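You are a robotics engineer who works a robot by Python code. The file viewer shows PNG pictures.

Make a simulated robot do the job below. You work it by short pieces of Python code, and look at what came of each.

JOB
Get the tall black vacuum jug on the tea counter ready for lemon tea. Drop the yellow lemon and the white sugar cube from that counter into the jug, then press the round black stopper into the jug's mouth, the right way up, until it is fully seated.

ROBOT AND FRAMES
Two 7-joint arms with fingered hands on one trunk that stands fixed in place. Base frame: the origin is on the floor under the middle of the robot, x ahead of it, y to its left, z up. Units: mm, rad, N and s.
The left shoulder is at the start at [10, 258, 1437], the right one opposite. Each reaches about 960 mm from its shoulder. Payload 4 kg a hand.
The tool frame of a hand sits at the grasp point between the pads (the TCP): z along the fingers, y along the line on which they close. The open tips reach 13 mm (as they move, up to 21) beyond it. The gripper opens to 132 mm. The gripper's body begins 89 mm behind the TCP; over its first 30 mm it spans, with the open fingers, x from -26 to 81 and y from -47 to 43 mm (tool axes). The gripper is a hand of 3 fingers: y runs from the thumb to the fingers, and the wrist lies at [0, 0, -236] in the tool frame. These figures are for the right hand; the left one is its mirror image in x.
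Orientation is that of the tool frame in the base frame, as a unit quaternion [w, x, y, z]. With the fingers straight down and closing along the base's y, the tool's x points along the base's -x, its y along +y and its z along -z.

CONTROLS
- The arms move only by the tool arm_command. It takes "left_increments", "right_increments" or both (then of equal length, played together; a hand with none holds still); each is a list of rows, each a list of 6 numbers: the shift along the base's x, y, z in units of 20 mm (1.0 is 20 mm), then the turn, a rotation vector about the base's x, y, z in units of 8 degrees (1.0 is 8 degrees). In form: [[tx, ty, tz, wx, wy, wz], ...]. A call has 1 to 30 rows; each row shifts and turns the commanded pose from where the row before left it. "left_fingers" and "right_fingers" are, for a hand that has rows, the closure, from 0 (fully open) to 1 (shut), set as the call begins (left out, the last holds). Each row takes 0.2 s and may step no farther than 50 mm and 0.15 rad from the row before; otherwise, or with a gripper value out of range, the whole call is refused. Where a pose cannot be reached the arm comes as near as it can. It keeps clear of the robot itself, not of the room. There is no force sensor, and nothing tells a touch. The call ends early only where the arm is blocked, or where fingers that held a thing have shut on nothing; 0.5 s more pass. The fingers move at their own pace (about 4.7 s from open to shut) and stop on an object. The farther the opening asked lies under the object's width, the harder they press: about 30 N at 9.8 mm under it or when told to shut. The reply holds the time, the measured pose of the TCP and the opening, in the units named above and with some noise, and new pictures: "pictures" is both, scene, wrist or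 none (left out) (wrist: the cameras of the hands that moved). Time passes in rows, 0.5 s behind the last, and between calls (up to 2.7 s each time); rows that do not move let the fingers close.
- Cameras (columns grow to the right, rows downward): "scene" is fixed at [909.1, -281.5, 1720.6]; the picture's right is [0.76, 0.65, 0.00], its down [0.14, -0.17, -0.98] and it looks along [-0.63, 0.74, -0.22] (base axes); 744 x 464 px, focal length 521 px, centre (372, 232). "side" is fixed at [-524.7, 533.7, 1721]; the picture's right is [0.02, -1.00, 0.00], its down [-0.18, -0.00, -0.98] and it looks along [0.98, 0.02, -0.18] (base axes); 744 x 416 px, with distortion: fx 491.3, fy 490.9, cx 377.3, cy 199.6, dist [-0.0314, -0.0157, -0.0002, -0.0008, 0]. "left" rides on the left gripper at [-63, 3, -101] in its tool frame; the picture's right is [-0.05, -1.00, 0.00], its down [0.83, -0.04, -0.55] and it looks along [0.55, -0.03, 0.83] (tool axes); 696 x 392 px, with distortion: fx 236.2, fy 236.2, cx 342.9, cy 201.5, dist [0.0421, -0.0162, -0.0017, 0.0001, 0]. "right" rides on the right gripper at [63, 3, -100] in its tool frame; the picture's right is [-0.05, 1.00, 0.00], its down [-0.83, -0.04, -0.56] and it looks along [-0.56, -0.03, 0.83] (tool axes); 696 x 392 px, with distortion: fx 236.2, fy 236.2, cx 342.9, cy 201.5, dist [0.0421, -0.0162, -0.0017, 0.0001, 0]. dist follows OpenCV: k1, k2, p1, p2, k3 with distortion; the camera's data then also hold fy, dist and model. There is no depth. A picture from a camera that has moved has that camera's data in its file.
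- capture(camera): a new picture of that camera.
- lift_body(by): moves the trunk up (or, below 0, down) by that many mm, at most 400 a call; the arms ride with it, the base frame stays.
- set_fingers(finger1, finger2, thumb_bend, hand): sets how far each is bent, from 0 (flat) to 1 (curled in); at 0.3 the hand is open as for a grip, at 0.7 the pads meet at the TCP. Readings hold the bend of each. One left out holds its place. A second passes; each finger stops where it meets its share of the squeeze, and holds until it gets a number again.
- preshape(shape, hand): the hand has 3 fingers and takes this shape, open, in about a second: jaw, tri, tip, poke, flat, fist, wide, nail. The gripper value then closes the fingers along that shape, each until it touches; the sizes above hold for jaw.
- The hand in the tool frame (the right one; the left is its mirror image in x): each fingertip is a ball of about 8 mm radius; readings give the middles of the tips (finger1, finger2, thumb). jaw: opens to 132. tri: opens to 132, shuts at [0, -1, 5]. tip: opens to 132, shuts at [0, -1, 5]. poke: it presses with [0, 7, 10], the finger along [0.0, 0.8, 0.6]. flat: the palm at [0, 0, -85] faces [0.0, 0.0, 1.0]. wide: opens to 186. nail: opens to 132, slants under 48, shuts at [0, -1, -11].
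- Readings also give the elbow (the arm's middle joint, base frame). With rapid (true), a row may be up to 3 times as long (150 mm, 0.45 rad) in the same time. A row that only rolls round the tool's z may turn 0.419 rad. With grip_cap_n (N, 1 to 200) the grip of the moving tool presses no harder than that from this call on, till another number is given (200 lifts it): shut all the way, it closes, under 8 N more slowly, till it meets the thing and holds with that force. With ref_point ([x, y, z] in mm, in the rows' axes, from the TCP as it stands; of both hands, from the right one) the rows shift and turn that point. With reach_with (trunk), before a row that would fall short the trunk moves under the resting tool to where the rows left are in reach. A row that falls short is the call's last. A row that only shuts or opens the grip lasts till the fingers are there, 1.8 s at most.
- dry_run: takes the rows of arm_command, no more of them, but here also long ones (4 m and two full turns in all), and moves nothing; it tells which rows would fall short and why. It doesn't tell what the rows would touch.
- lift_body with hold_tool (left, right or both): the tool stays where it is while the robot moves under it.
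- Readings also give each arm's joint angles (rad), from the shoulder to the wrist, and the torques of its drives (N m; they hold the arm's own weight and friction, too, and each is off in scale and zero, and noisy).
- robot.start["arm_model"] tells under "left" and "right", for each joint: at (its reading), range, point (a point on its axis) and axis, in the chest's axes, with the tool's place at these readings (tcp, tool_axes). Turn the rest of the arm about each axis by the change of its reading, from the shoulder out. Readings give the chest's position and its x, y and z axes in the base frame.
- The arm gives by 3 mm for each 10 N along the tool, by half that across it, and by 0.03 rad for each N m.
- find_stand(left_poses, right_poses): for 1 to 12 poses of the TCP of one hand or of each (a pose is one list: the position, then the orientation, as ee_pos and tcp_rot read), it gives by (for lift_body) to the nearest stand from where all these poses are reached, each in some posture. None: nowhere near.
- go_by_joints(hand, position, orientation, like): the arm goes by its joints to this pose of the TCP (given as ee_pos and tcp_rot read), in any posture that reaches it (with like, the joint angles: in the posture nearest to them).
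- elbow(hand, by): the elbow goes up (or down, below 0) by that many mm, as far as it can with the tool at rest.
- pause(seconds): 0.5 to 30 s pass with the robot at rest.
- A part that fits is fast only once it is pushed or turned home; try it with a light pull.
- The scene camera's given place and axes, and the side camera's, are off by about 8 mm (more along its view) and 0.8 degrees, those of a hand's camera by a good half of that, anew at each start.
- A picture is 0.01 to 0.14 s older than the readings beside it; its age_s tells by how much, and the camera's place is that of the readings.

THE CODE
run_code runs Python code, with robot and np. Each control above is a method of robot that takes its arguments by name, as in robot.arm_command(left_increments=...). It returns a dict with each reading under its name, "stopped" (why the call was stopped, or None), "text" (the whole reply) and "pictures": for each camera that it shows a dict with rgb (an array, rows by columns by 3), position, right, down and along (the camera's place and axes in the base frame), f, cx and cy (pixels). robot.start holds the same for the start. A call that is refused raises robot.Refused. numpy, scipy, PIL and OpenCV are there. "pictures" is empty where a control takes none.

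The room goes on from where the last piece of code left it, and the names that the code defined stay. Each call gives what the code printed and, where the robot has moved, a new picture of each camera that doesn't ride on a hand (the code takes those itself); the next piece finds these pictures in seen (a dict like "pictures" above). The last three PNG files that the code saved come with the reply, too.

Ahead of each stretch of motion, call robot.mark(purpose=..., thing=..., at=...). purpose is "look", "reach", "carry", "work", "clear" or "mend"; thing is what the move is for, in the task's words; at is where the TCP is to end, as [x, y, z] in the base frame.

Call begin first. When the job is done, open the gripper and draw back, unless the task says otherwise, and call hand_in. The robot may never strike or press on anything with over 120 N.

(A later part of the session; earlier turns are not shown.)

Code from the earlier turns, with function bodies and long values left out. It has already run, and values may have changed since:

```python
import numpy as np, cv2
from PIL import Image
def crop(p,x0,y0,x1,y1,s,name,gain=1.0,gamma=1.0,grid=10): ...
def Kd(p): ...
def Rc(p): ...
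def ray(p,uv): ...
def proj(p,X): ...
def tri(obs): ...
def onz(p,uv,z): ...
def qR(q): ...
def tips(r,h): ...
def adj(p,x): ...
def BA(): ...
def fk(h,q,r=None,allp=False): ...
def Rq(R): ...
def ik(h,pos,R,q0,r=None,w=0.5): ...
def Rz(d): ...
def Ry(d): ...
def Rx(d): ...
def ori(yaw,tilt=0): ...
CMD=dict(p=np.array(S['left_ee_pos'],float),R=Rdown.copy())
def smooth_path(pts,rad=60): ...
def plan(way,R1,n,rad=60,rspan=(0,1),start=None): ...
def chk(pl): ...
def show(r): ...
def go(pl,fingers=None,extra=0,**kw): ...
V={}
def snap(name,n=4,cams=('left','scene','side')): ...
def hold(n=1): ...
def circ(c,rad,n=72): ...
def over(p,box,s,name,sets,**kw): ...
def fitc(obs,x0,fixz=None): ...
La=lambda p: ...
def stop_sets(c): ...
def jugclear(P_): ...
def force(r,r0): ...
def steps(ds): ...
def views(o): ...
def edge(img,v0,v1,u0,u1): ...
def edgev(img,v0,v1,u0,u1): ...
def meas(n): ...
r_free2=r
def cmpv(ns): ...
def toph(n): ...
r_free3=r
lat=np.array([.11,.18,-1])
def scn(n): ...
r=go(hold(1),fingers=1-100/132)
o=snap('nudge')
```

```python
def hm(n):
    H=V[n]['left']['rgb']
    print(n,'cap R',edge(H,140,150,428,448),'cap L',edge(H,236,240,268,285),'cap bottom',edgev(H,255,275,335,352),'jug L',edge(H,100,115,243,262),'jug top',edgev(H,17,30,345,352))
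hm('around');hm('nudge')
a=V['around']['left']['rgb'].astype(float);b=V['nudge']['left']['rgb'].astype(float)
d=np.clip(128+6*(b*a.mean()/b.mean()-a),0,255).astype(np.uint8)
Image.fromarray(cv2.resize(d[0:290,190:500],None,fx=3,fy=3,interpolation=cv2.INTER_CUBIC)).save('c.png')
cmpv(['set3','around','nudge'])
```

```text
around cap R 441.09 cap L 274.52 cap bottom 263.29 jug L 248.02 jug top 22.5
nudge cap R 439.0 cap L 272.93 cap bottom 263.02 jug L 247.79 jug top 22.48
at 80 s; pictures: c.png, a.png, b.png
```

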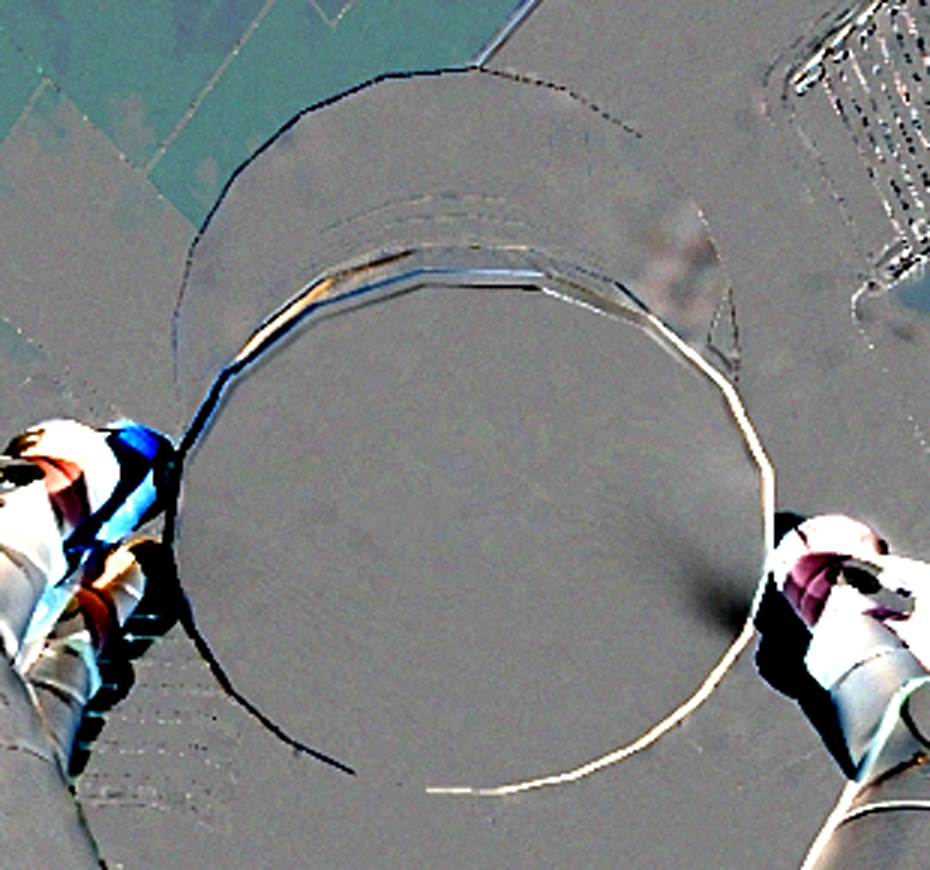

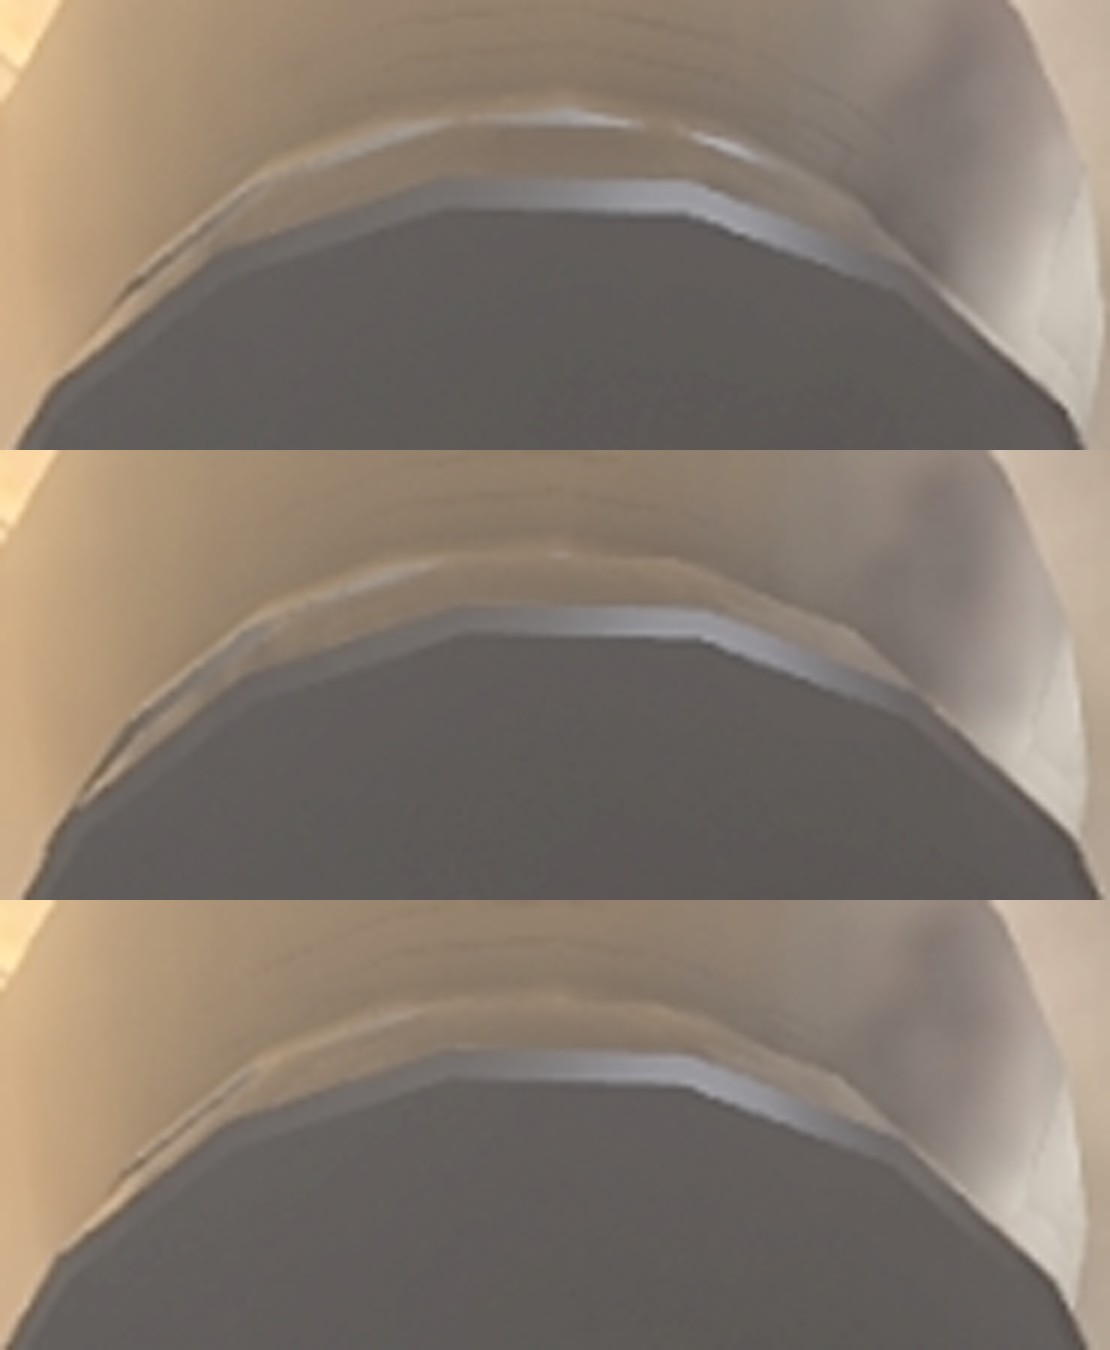

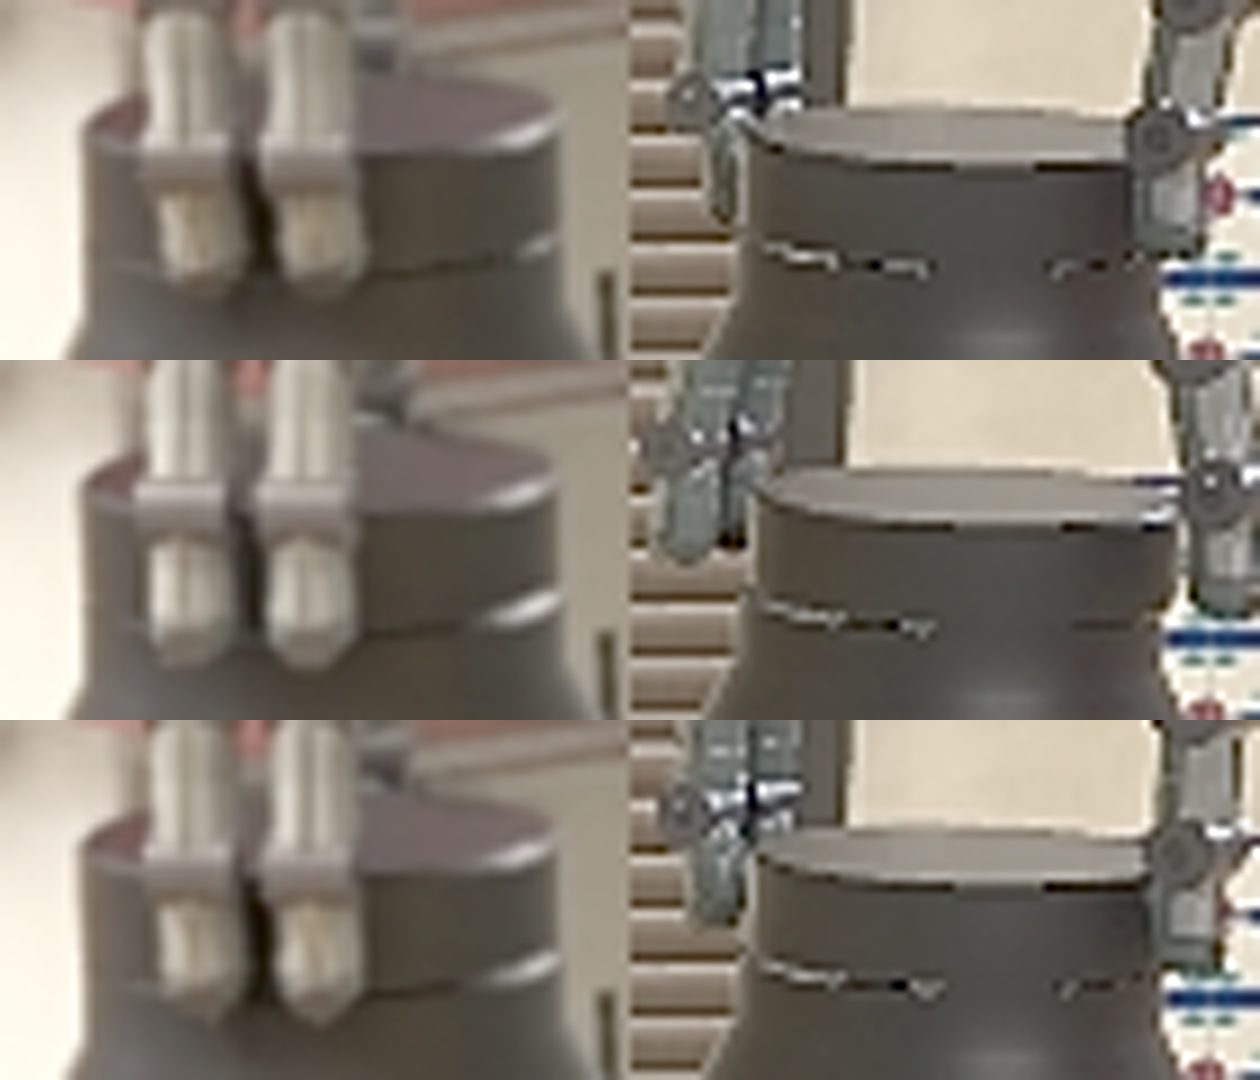

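```python
for n in ['press1','press3','neutral','set3','nudge']: hm(n)
r=go(hold(1),fingers=1.0,grip_cap_n=25)
o=snap('grip2'); o['r']=r; meas('grip2'); hm('grip2'); print(toph('grip2'),force(r,r_free2))
cmpv(['set3','press3','grip2'])
```

```text
press1 cap R 437.45 cap L 274.78 cap bottom 263.27 jug L 254.05 jug top 22.49
press3 cap R 438.24 cap L 269.27 cap bottom 269.24 jug L 248.86 jug top 22.64
neutral cap R 437.08 cap L 269.23 cap bottom 266.97 jug L 249.19 jug top 21.57
set3 cap R 438.07 cap L 269.62 cap bottom 266.53 jug L 248.83 jug top 21.48
nudge cap R 439.0 cap L 272.93 cap bottom 263.02 jug L 247.79 jug top 22.48
stopped None t 81.6
  left_ee_pos [368.1, 708.0, 1539.1]
  left_tcp_rot [-0.005, 0.708, -0.706, 0.0]
  left_opening 90.4
  left_shape jaw
  left_bend [0.42, 0.42, 0.44]
  left_fingertips [[-11.9, 53.4, 5.7], [12.1, 53.9, 5.6], [0.4, -53.8, 4.2]]
  left_joint angles [2.492, 0.223, 1.639, 1.098, 0.648, 1.724, -1.365]
  left_joint torques [14.82, -10.06, -5.13, -5.91, 0.65, -0.34, 0.07]
  left_elbow [207.7, 365.3, 1694.4]
  chest position [-27.1, 3.0, 1436.3]
  err pos [ 1.1  0.  -0.9] rot deg [ 0.405 -0.405  0.162]
grip2      side cap 266.19 319.45 neck 266.76 320.03 body 254.62 base 261.22 332.01 375.93 | scene body 520.49 base 446.51 509.5 341.1
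grip2 cap R 435.01 cap L 271.71 cap bottom 263.0 jug L 247.38 jug top 22.47
(np.float64(206.67), np.float64(263.0), np.float64(22.47)) [ 0.396 -0.639  1.353]
at 82 s; pictures: scene, side, a.png, b.png
```

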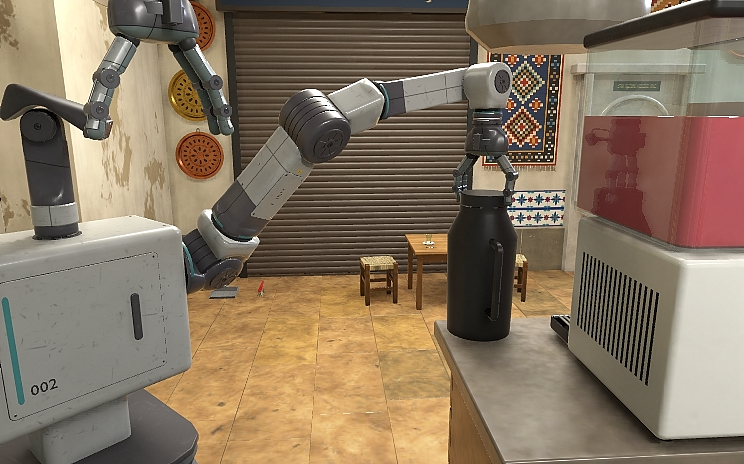

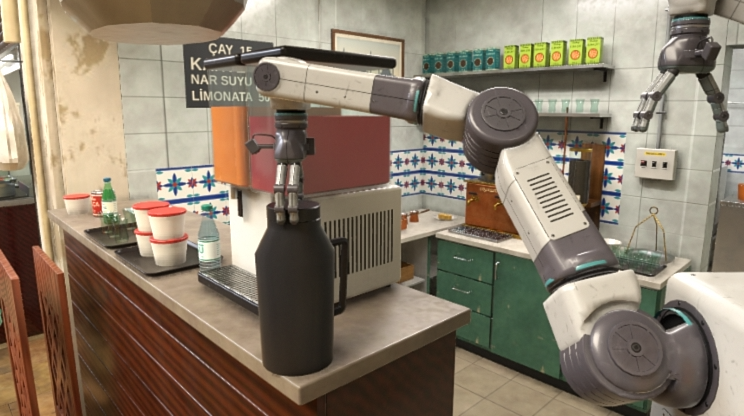

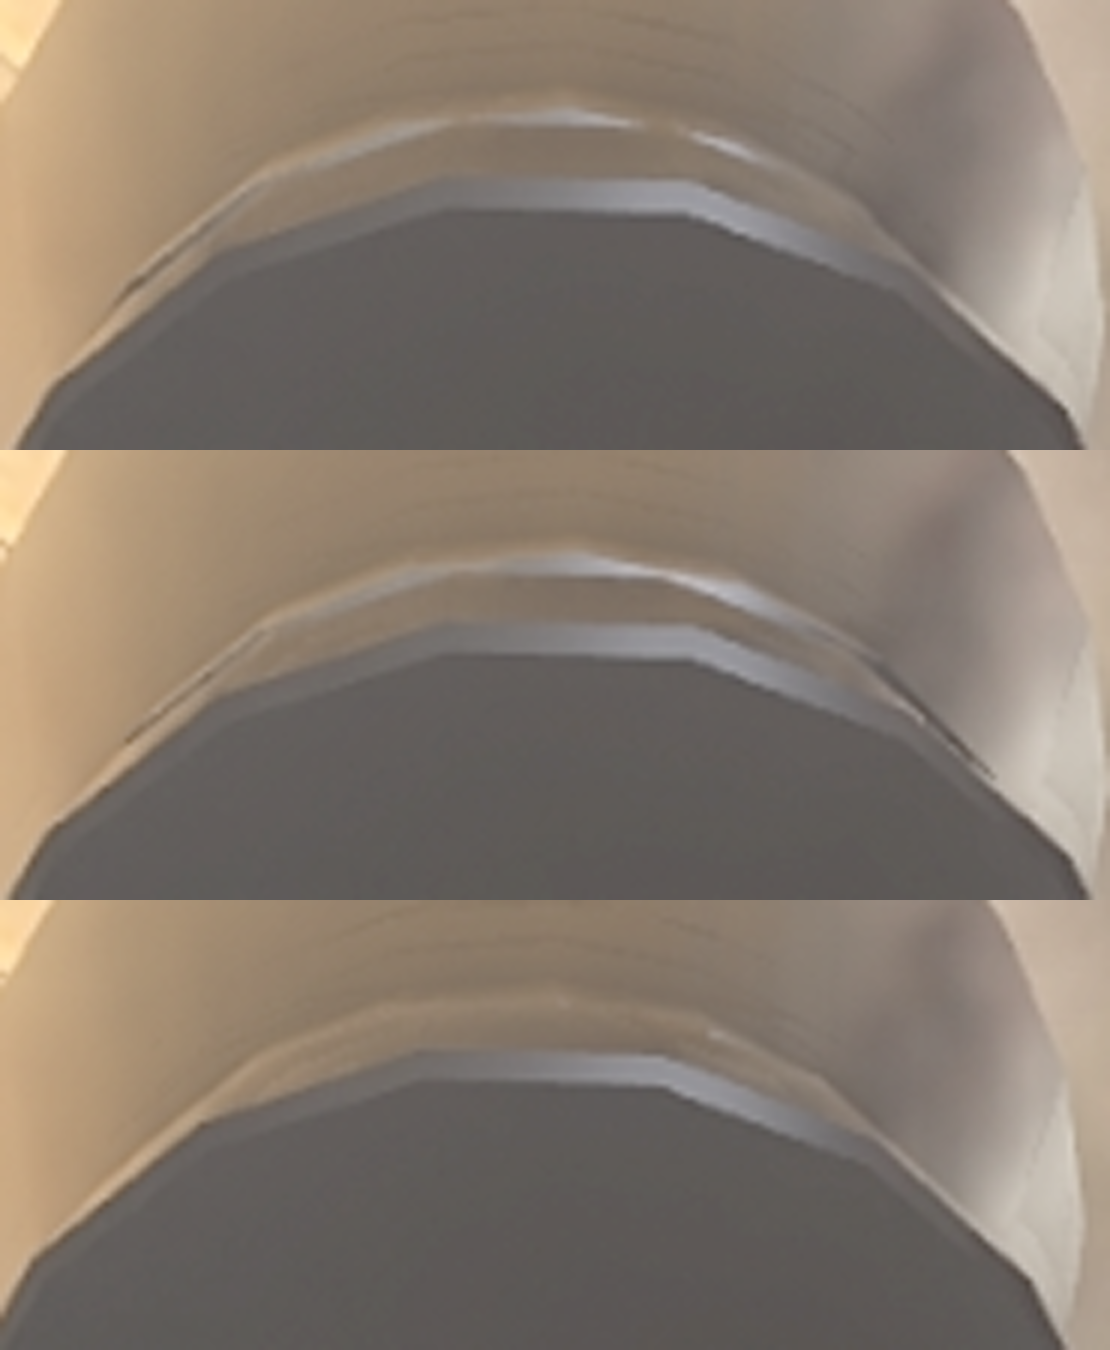

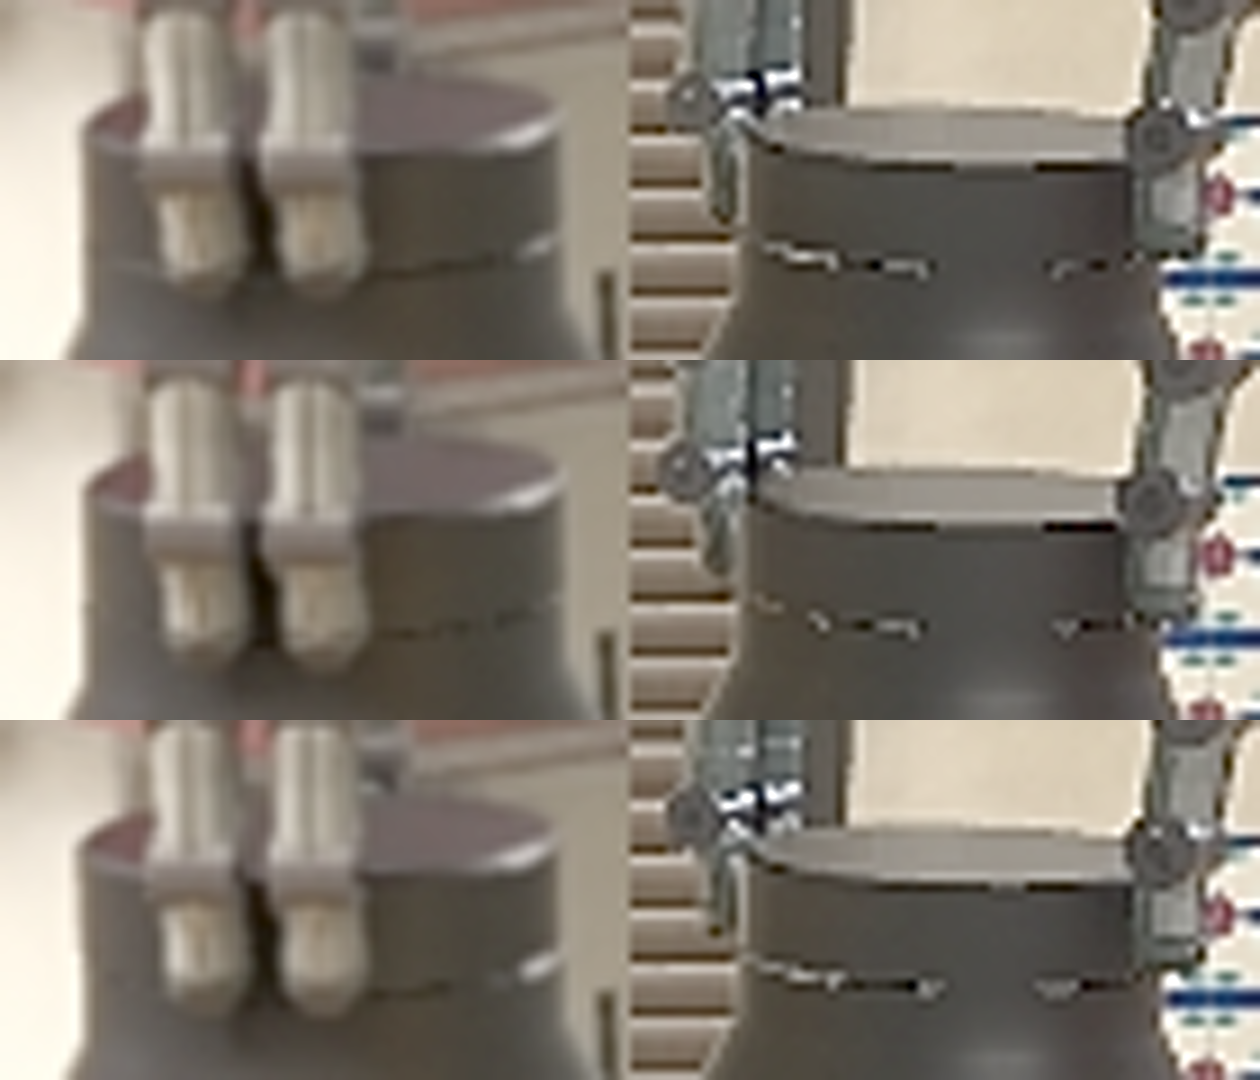

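```python
r_free4=r
robot.mark(purpose='work',thing='round black stopper',at=[368,707.5,1539])
r=go(steps([[0,0,4],[0,-.2,9],[0,-.3,8],[0,0,3],[0,0,-3],[0,0,-7],[0,0,-6],[0,0,-5],[0,0,-3]]+[lat*d for d in [3,3,2.5,0]]))
print('F',force(r,r_free4),CMD['p'])
o=snap('press4'); o['r']=r; meas('press4'); hm('press4'); print(toph('press4'))
r=go(steps([-lat*d for d in [2,3.5,3]]+[[0,0,1.3],[0,0,.7]]))
print('F',force(r,r_free4),force(r,r_free2),CMD['p'])
o=snap('pull4'); o['r']=r; meas('pull4'); hm('pull4'); print(toph('pull4'))
cmpv(['press4','pull4'])
```

```text
stopped None t 84.2
  left_ee_pos [366.2, 708.5, 1539.0]
  left_tcp_rot [-0.005, 0.708, -0.706, -0.001]
  left_opening 89.2
  left_shape jaw
  left_bend [0.42, 0.43, 0.44]
  left_fingertips [[-12.1, 53.9, 4.5], [12.0, 53.4, 5.6], [0.4, -53.8, 4.2]]
  left_joint angles [2.485, 0.225, 1.635, 1.1, 0.654, 1.719, -1.37]
  left_joint torques [8.79, -5.16, -2.04, -2.12, 0.1, 0.4, 0.13]
  left_elbow [208.8, 365.4, 1694.5]
  chest position [-28.9, 0.5, 1436.6]
  err pos [-1.735 -0.53   7.5  ] rot deg [ 0.486 -0.324  0.162]
F [-1.015  1.23  15.384] [ 367.935  709.03  1531.5  ]
press4     side cap 265.8 319.15 neck 266.86 320.08 body 254.65 base 261.24 332.06 375.92 | scene body 520.49 base 446.52 509.49 341.17
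press4 cap R 435.3 cap L 269.82 cap bottom 264.05 jug L 249.29 jug top 23.73
(np.float64(206.74), np.float64(264.05), np.float64(23.73))
stopped None t 85.5
  left_ee_pos [367.0, 706.7, 1541.8]
  left_tcp_rot [-0.002, 0.708, -0.706, 0.0]
  left_opening 89.1
  left_shape jaw
  left_bend [0.42, 0.42, 0.44]
  left_fingertips [[-12.2, 54.0, 5.6], [12.0, 53.4, 5.6], [0.4, -53.8, 4.2]]
  left_joint angles [2.491, 0.222, 1.63, 1.096, 0.653, 1.733, -1.368]
  left_joint torques [14.78, -9.89, -5.63, -6.85, 0.75, -0.19, 0.08]
  left_elbow [207.5, 364.5, 1693.1]
  chest position [-27.7, 2.2, 1435.5]
  err pos [ 0.  -0.8 -0.2] rot deg [ 0.162 -0.162  0.162]
F [-0.54  -1.45  -0.926] [-0.138 -2.089  0.43 ] [ 367.   707.5 1542. ]
pull4      side cap 266.34 319.52 neck 266.76 320.06 body 254.63 base 261.2 331.96 375.92 | scene body 520.49 base 446.5 509.49 341.09
pull4 cap R 434.8 cap L 270.91 cap bottom 263.28 jug L 250.52 jug top 21.0
(np.float64(205.77), np.float64(263.28), np.float64(21.0))
at 86 s; pictures: scene, side, a.png, b.png
```

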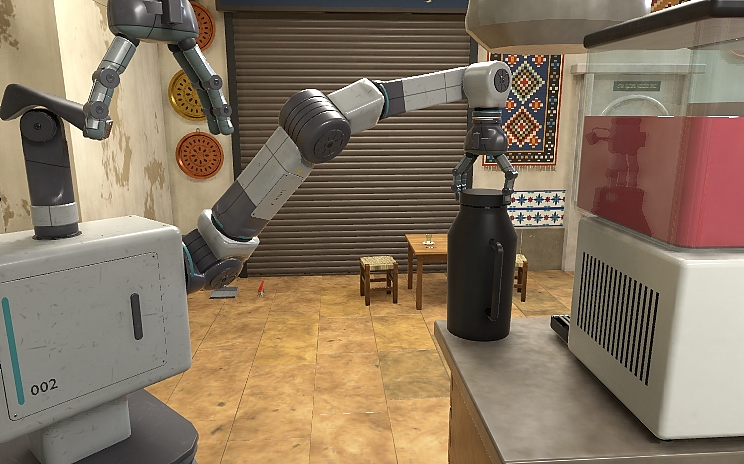

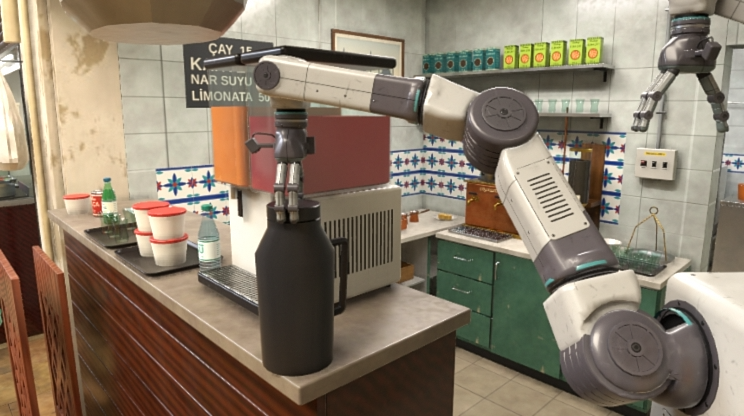

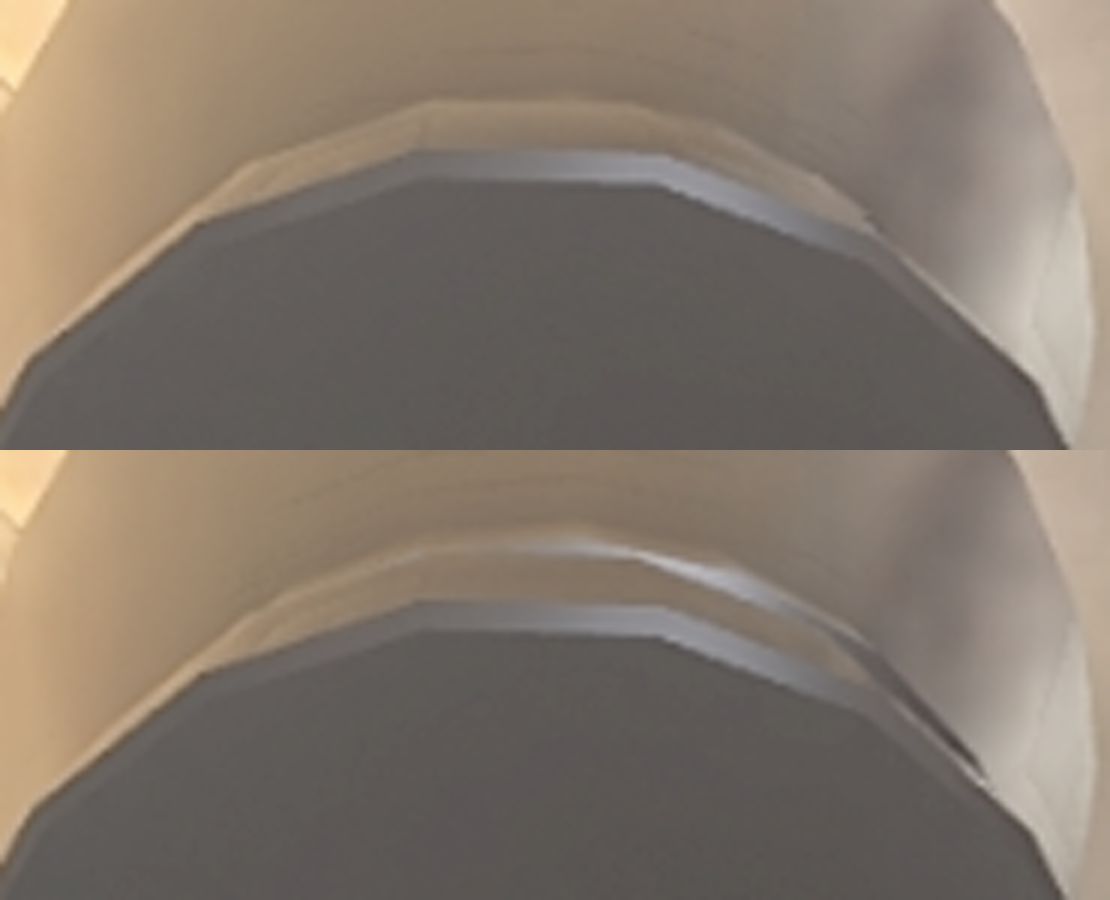

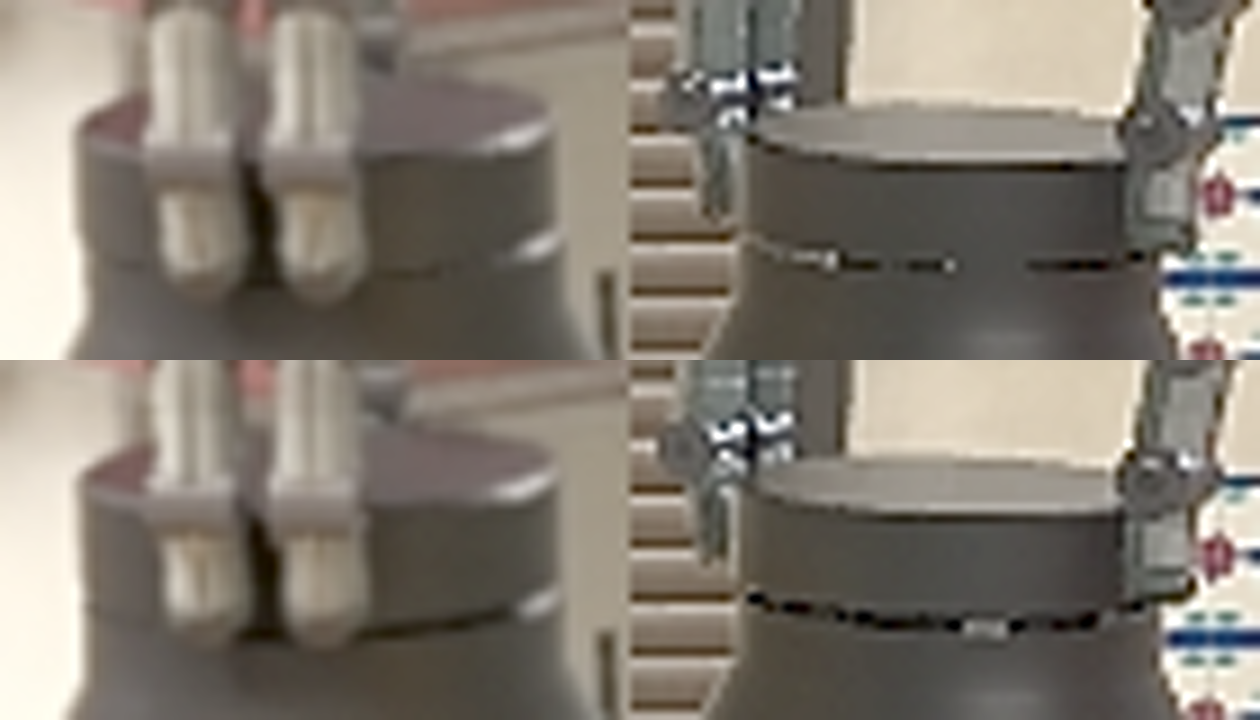

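```python
robot.mark(purpose='work',thing='round black stopper',at=[368,707.5,1539])
r=go(steps([[0,0,4],[.3,0,8],[.4,0,7],[.2,0,2],[0,0,-3],[0,0,-7],[0,0,-7],[0,0,-5],[0,0,-2.5]]))
print('F',force(r,r_free4),CMD['p'])
o=snap('set5'); o['r']=r; meas('set5'); hm('set5'); print(toph('set5'))
cmpv(['set3','set5'])
```

```text
stopped None t 87.5
  left_ee_pos [367.2, 707.7, 1539.4]
  left_tcp_rot [-0.003, 0.708, -0.706, 0.001]
  left_opening 89.1
  left_shape jaw
  left_bend [0.42, 0.42, 0.44]
  left_fingertips [[-11.8, 53.5, 5.1], [12.0, 53.4, 5.6], [0.4, -53.8, 4.2]]
  left_joint angles [2.484, 0.222, 1.628, 1.1, 0.66, 1.728, -1.37]
  left_joint torques [14.28, -9.71, -4.87, -5.26, 0.53, -0.14, 0.0]
  left_elbow [210.6, 363.0, 1692.9]
  chest position [-27.5, 2.5, 1435.6]
  err pos [-0.7  0.2  0.9] rot deg [ 0.162 -0.324  0.162]
F [0.534 0.946 1.553] [ 367.9  707.5 1538.5]
set5       side cap 265.97 319.35 neck 266.76 320.02 body 254.63 base 261.2 332.0 375.92 | scene body 520.49 base 446.5 509.49 341.08
set5 cap R 434.82 cap L 270.93 cap bottom 263.28 jug L 247.95 jug top 22.5
(np.float64(206.69), np.float64(263.28), np.float64(22.5))
at 88 s; pictures: scene, side, a.png, b.png
```

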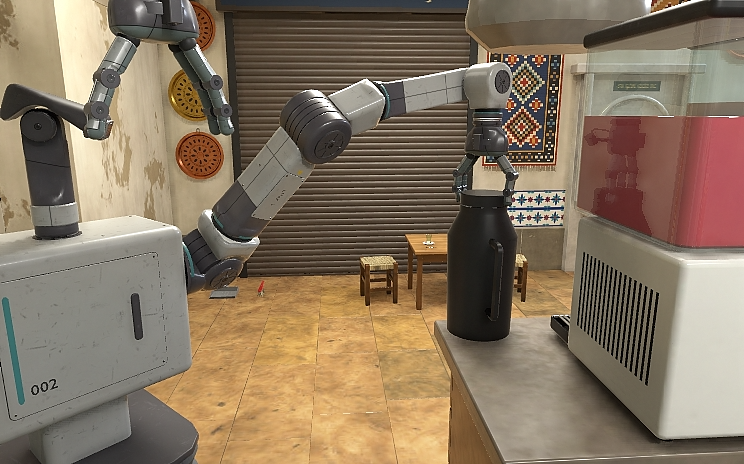

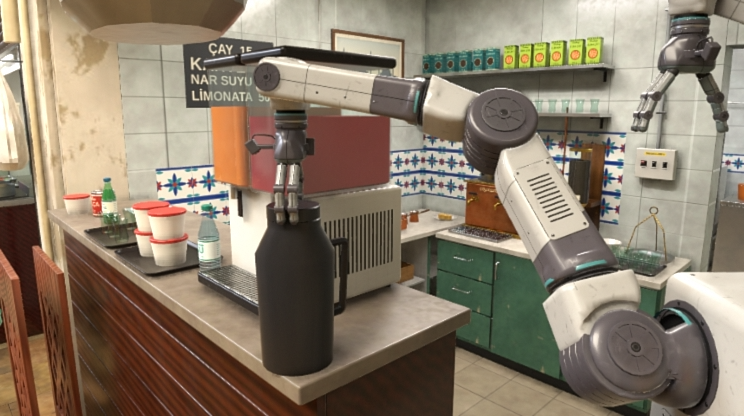

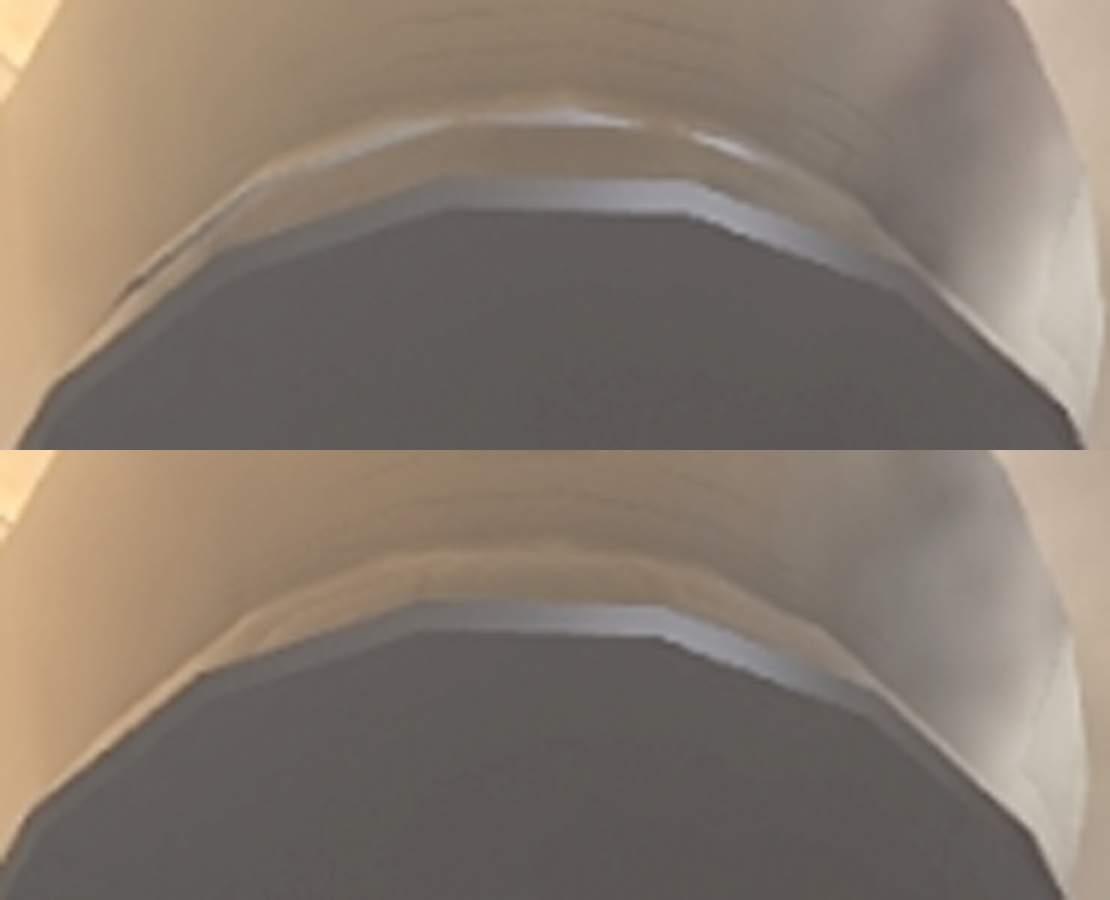

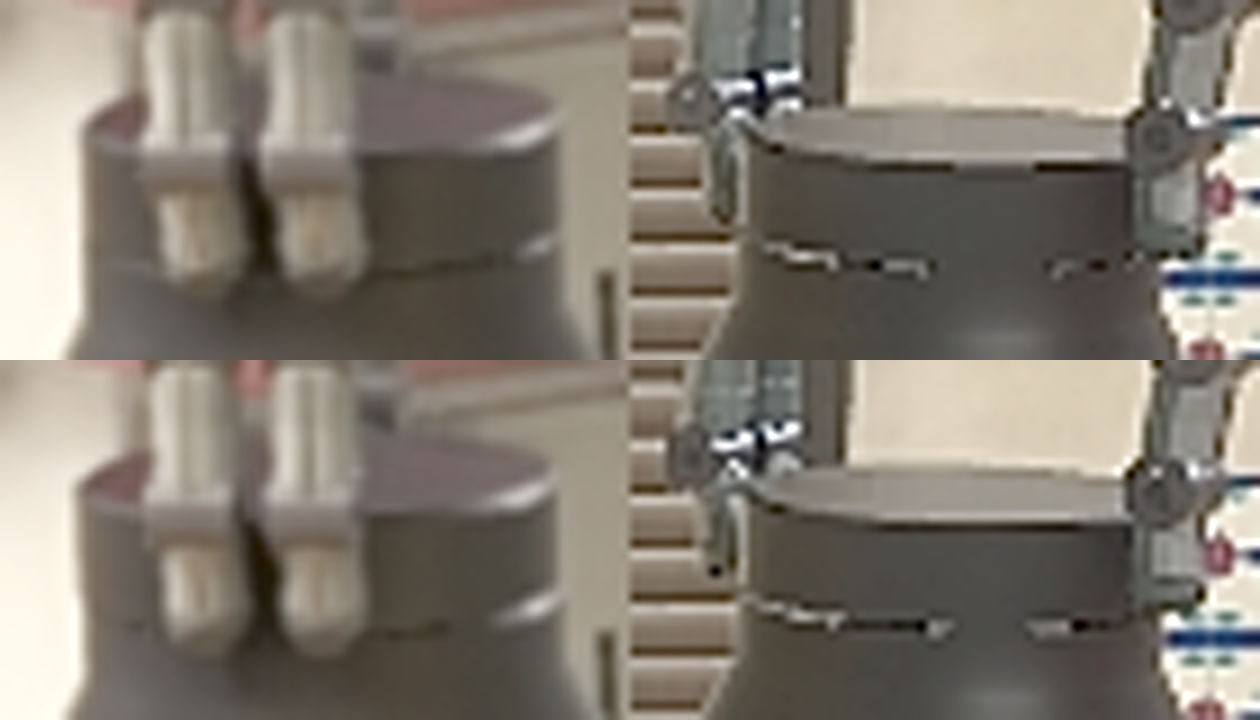

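```python
robot.mark(purpose='reach',thing='round black stopper',at=[368,706,1565])
r=go(hold(1),fingers=1-108/132,grip_cap_n=200)
r=go(plan([CMD['p']+[0,-1.5,31]],CMD['R'],4))
r=go(steps([[0,0,-.25]]*18),fingers=1.0)
r_free5=r
o=snap('pretop2'); o['r']=r; meas('pretop2'); print(scn('pretop2'),toph('pretop2')); views(o); print(CMD['p'],tips(r,'left'))
```

```text
stopped None t 88.9
  left_ee_pos [367.5, 707.5, 1538.1]
  left_tcp_rot [-0.002, 0.708, -0.706, 0.0]
  left_opening 108.4
  left_shape jaw
  left_bend [0.37, 0.37, 0.38]
  left_fingertips [[-11.8, 62.4, 6.3], [11.8, 62.7, 5.4], [0.3, -63.6, 4.6]]
  left_joint angles [2.482, 0.222, 1.63, 1.103, 0.66, 1.726, -1.372]
  left_joint torques [14.37, -9.18, -5.26, -6.34, 0.76, -0.22, 0.09]
  left_elbow [209.8, 363.1, 1692.2]
  chest position [-27.7, 2.1, 1435.5]
  err pos [-0.4  0.  -0.4] rot deg [ 0.162 -0.162  0.162]
stopped None t 90.0
  left_ee_pos [369.7, 708.6, 1570.3]
  left_tcp_rot [-0.002, 0.708, -0.706, 0.0]
  left_opening 109.2
  left_shape jaw
  left_bend [0.37, 0.37, 0.37]
  left_fingertips [[-11.8, 62.4, 6.3], [11.8, 62.7, 5.4], [0.3, -62.9, 3.8]]
  left_joint angles [2.496, 0.262, 1.599, 0.972, 0.665, 1.817, -1.34]
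  left_joint torques [14.79, -10.47, -5.24, -5.49, 0.71, -0.23, 0.12]
  left_elbow [201.8, 374.3, 1690.9]
  chest position [-27.7, 2.5, 1435.5]
  err pos [1.8 2.6 0.8] rot deg [ 0.162 -0.162  0.162]
stopped None t 97.8
  left_ee_pos [367.7, 705.1, 1567.0]
  left_tcp_rot [-0.002, 0.708, -0.706, 0.0]
  left_opening 0.2
  left_shape jaw
  left_bend [0.72, 0.72, 0.71]
  left_fingertips [[-12.2, 2.7, 5.0], [12.7, 2.9, 4.1], [-0.1, -5.8, 2.8]]
  left_joint angles [2.512, 0.253, 1.623, 0.997, 0.641, 1.796, -1.337]
  left_joint torques [13.95, -10.59, -4.98, -6.03, 0.75, -0.18, 0.09]
  left_elbow [202.5, 373.8, 1693.2]
  chest position [-27.6, 2.4, 1435.3]
  err pos [-0.2 -0.9  2. ] rot deg [ 0.162 -0.162  0.162]
pretop2    side cap 266.19 319.39 neck 266.75 320.02 body 254.63 base 261.21 331.99 375.93 | scene body 520.49 base 446.5 509.49 341.08
(np.float64(460.37), np.float64(507.52), np.float64(459.72)) (np.float64(206.71), np.float64(258.8), np.float64(20.74))
[ 367.9  706.  1565. ] [[ 364.98   717.306 1562.027]
 [ 364.848  692.404 1562.856]
 [ 373.508  705.224 1564.217]]
at 98 s; pictures: scene, side, a.png, b.png, c.png
```

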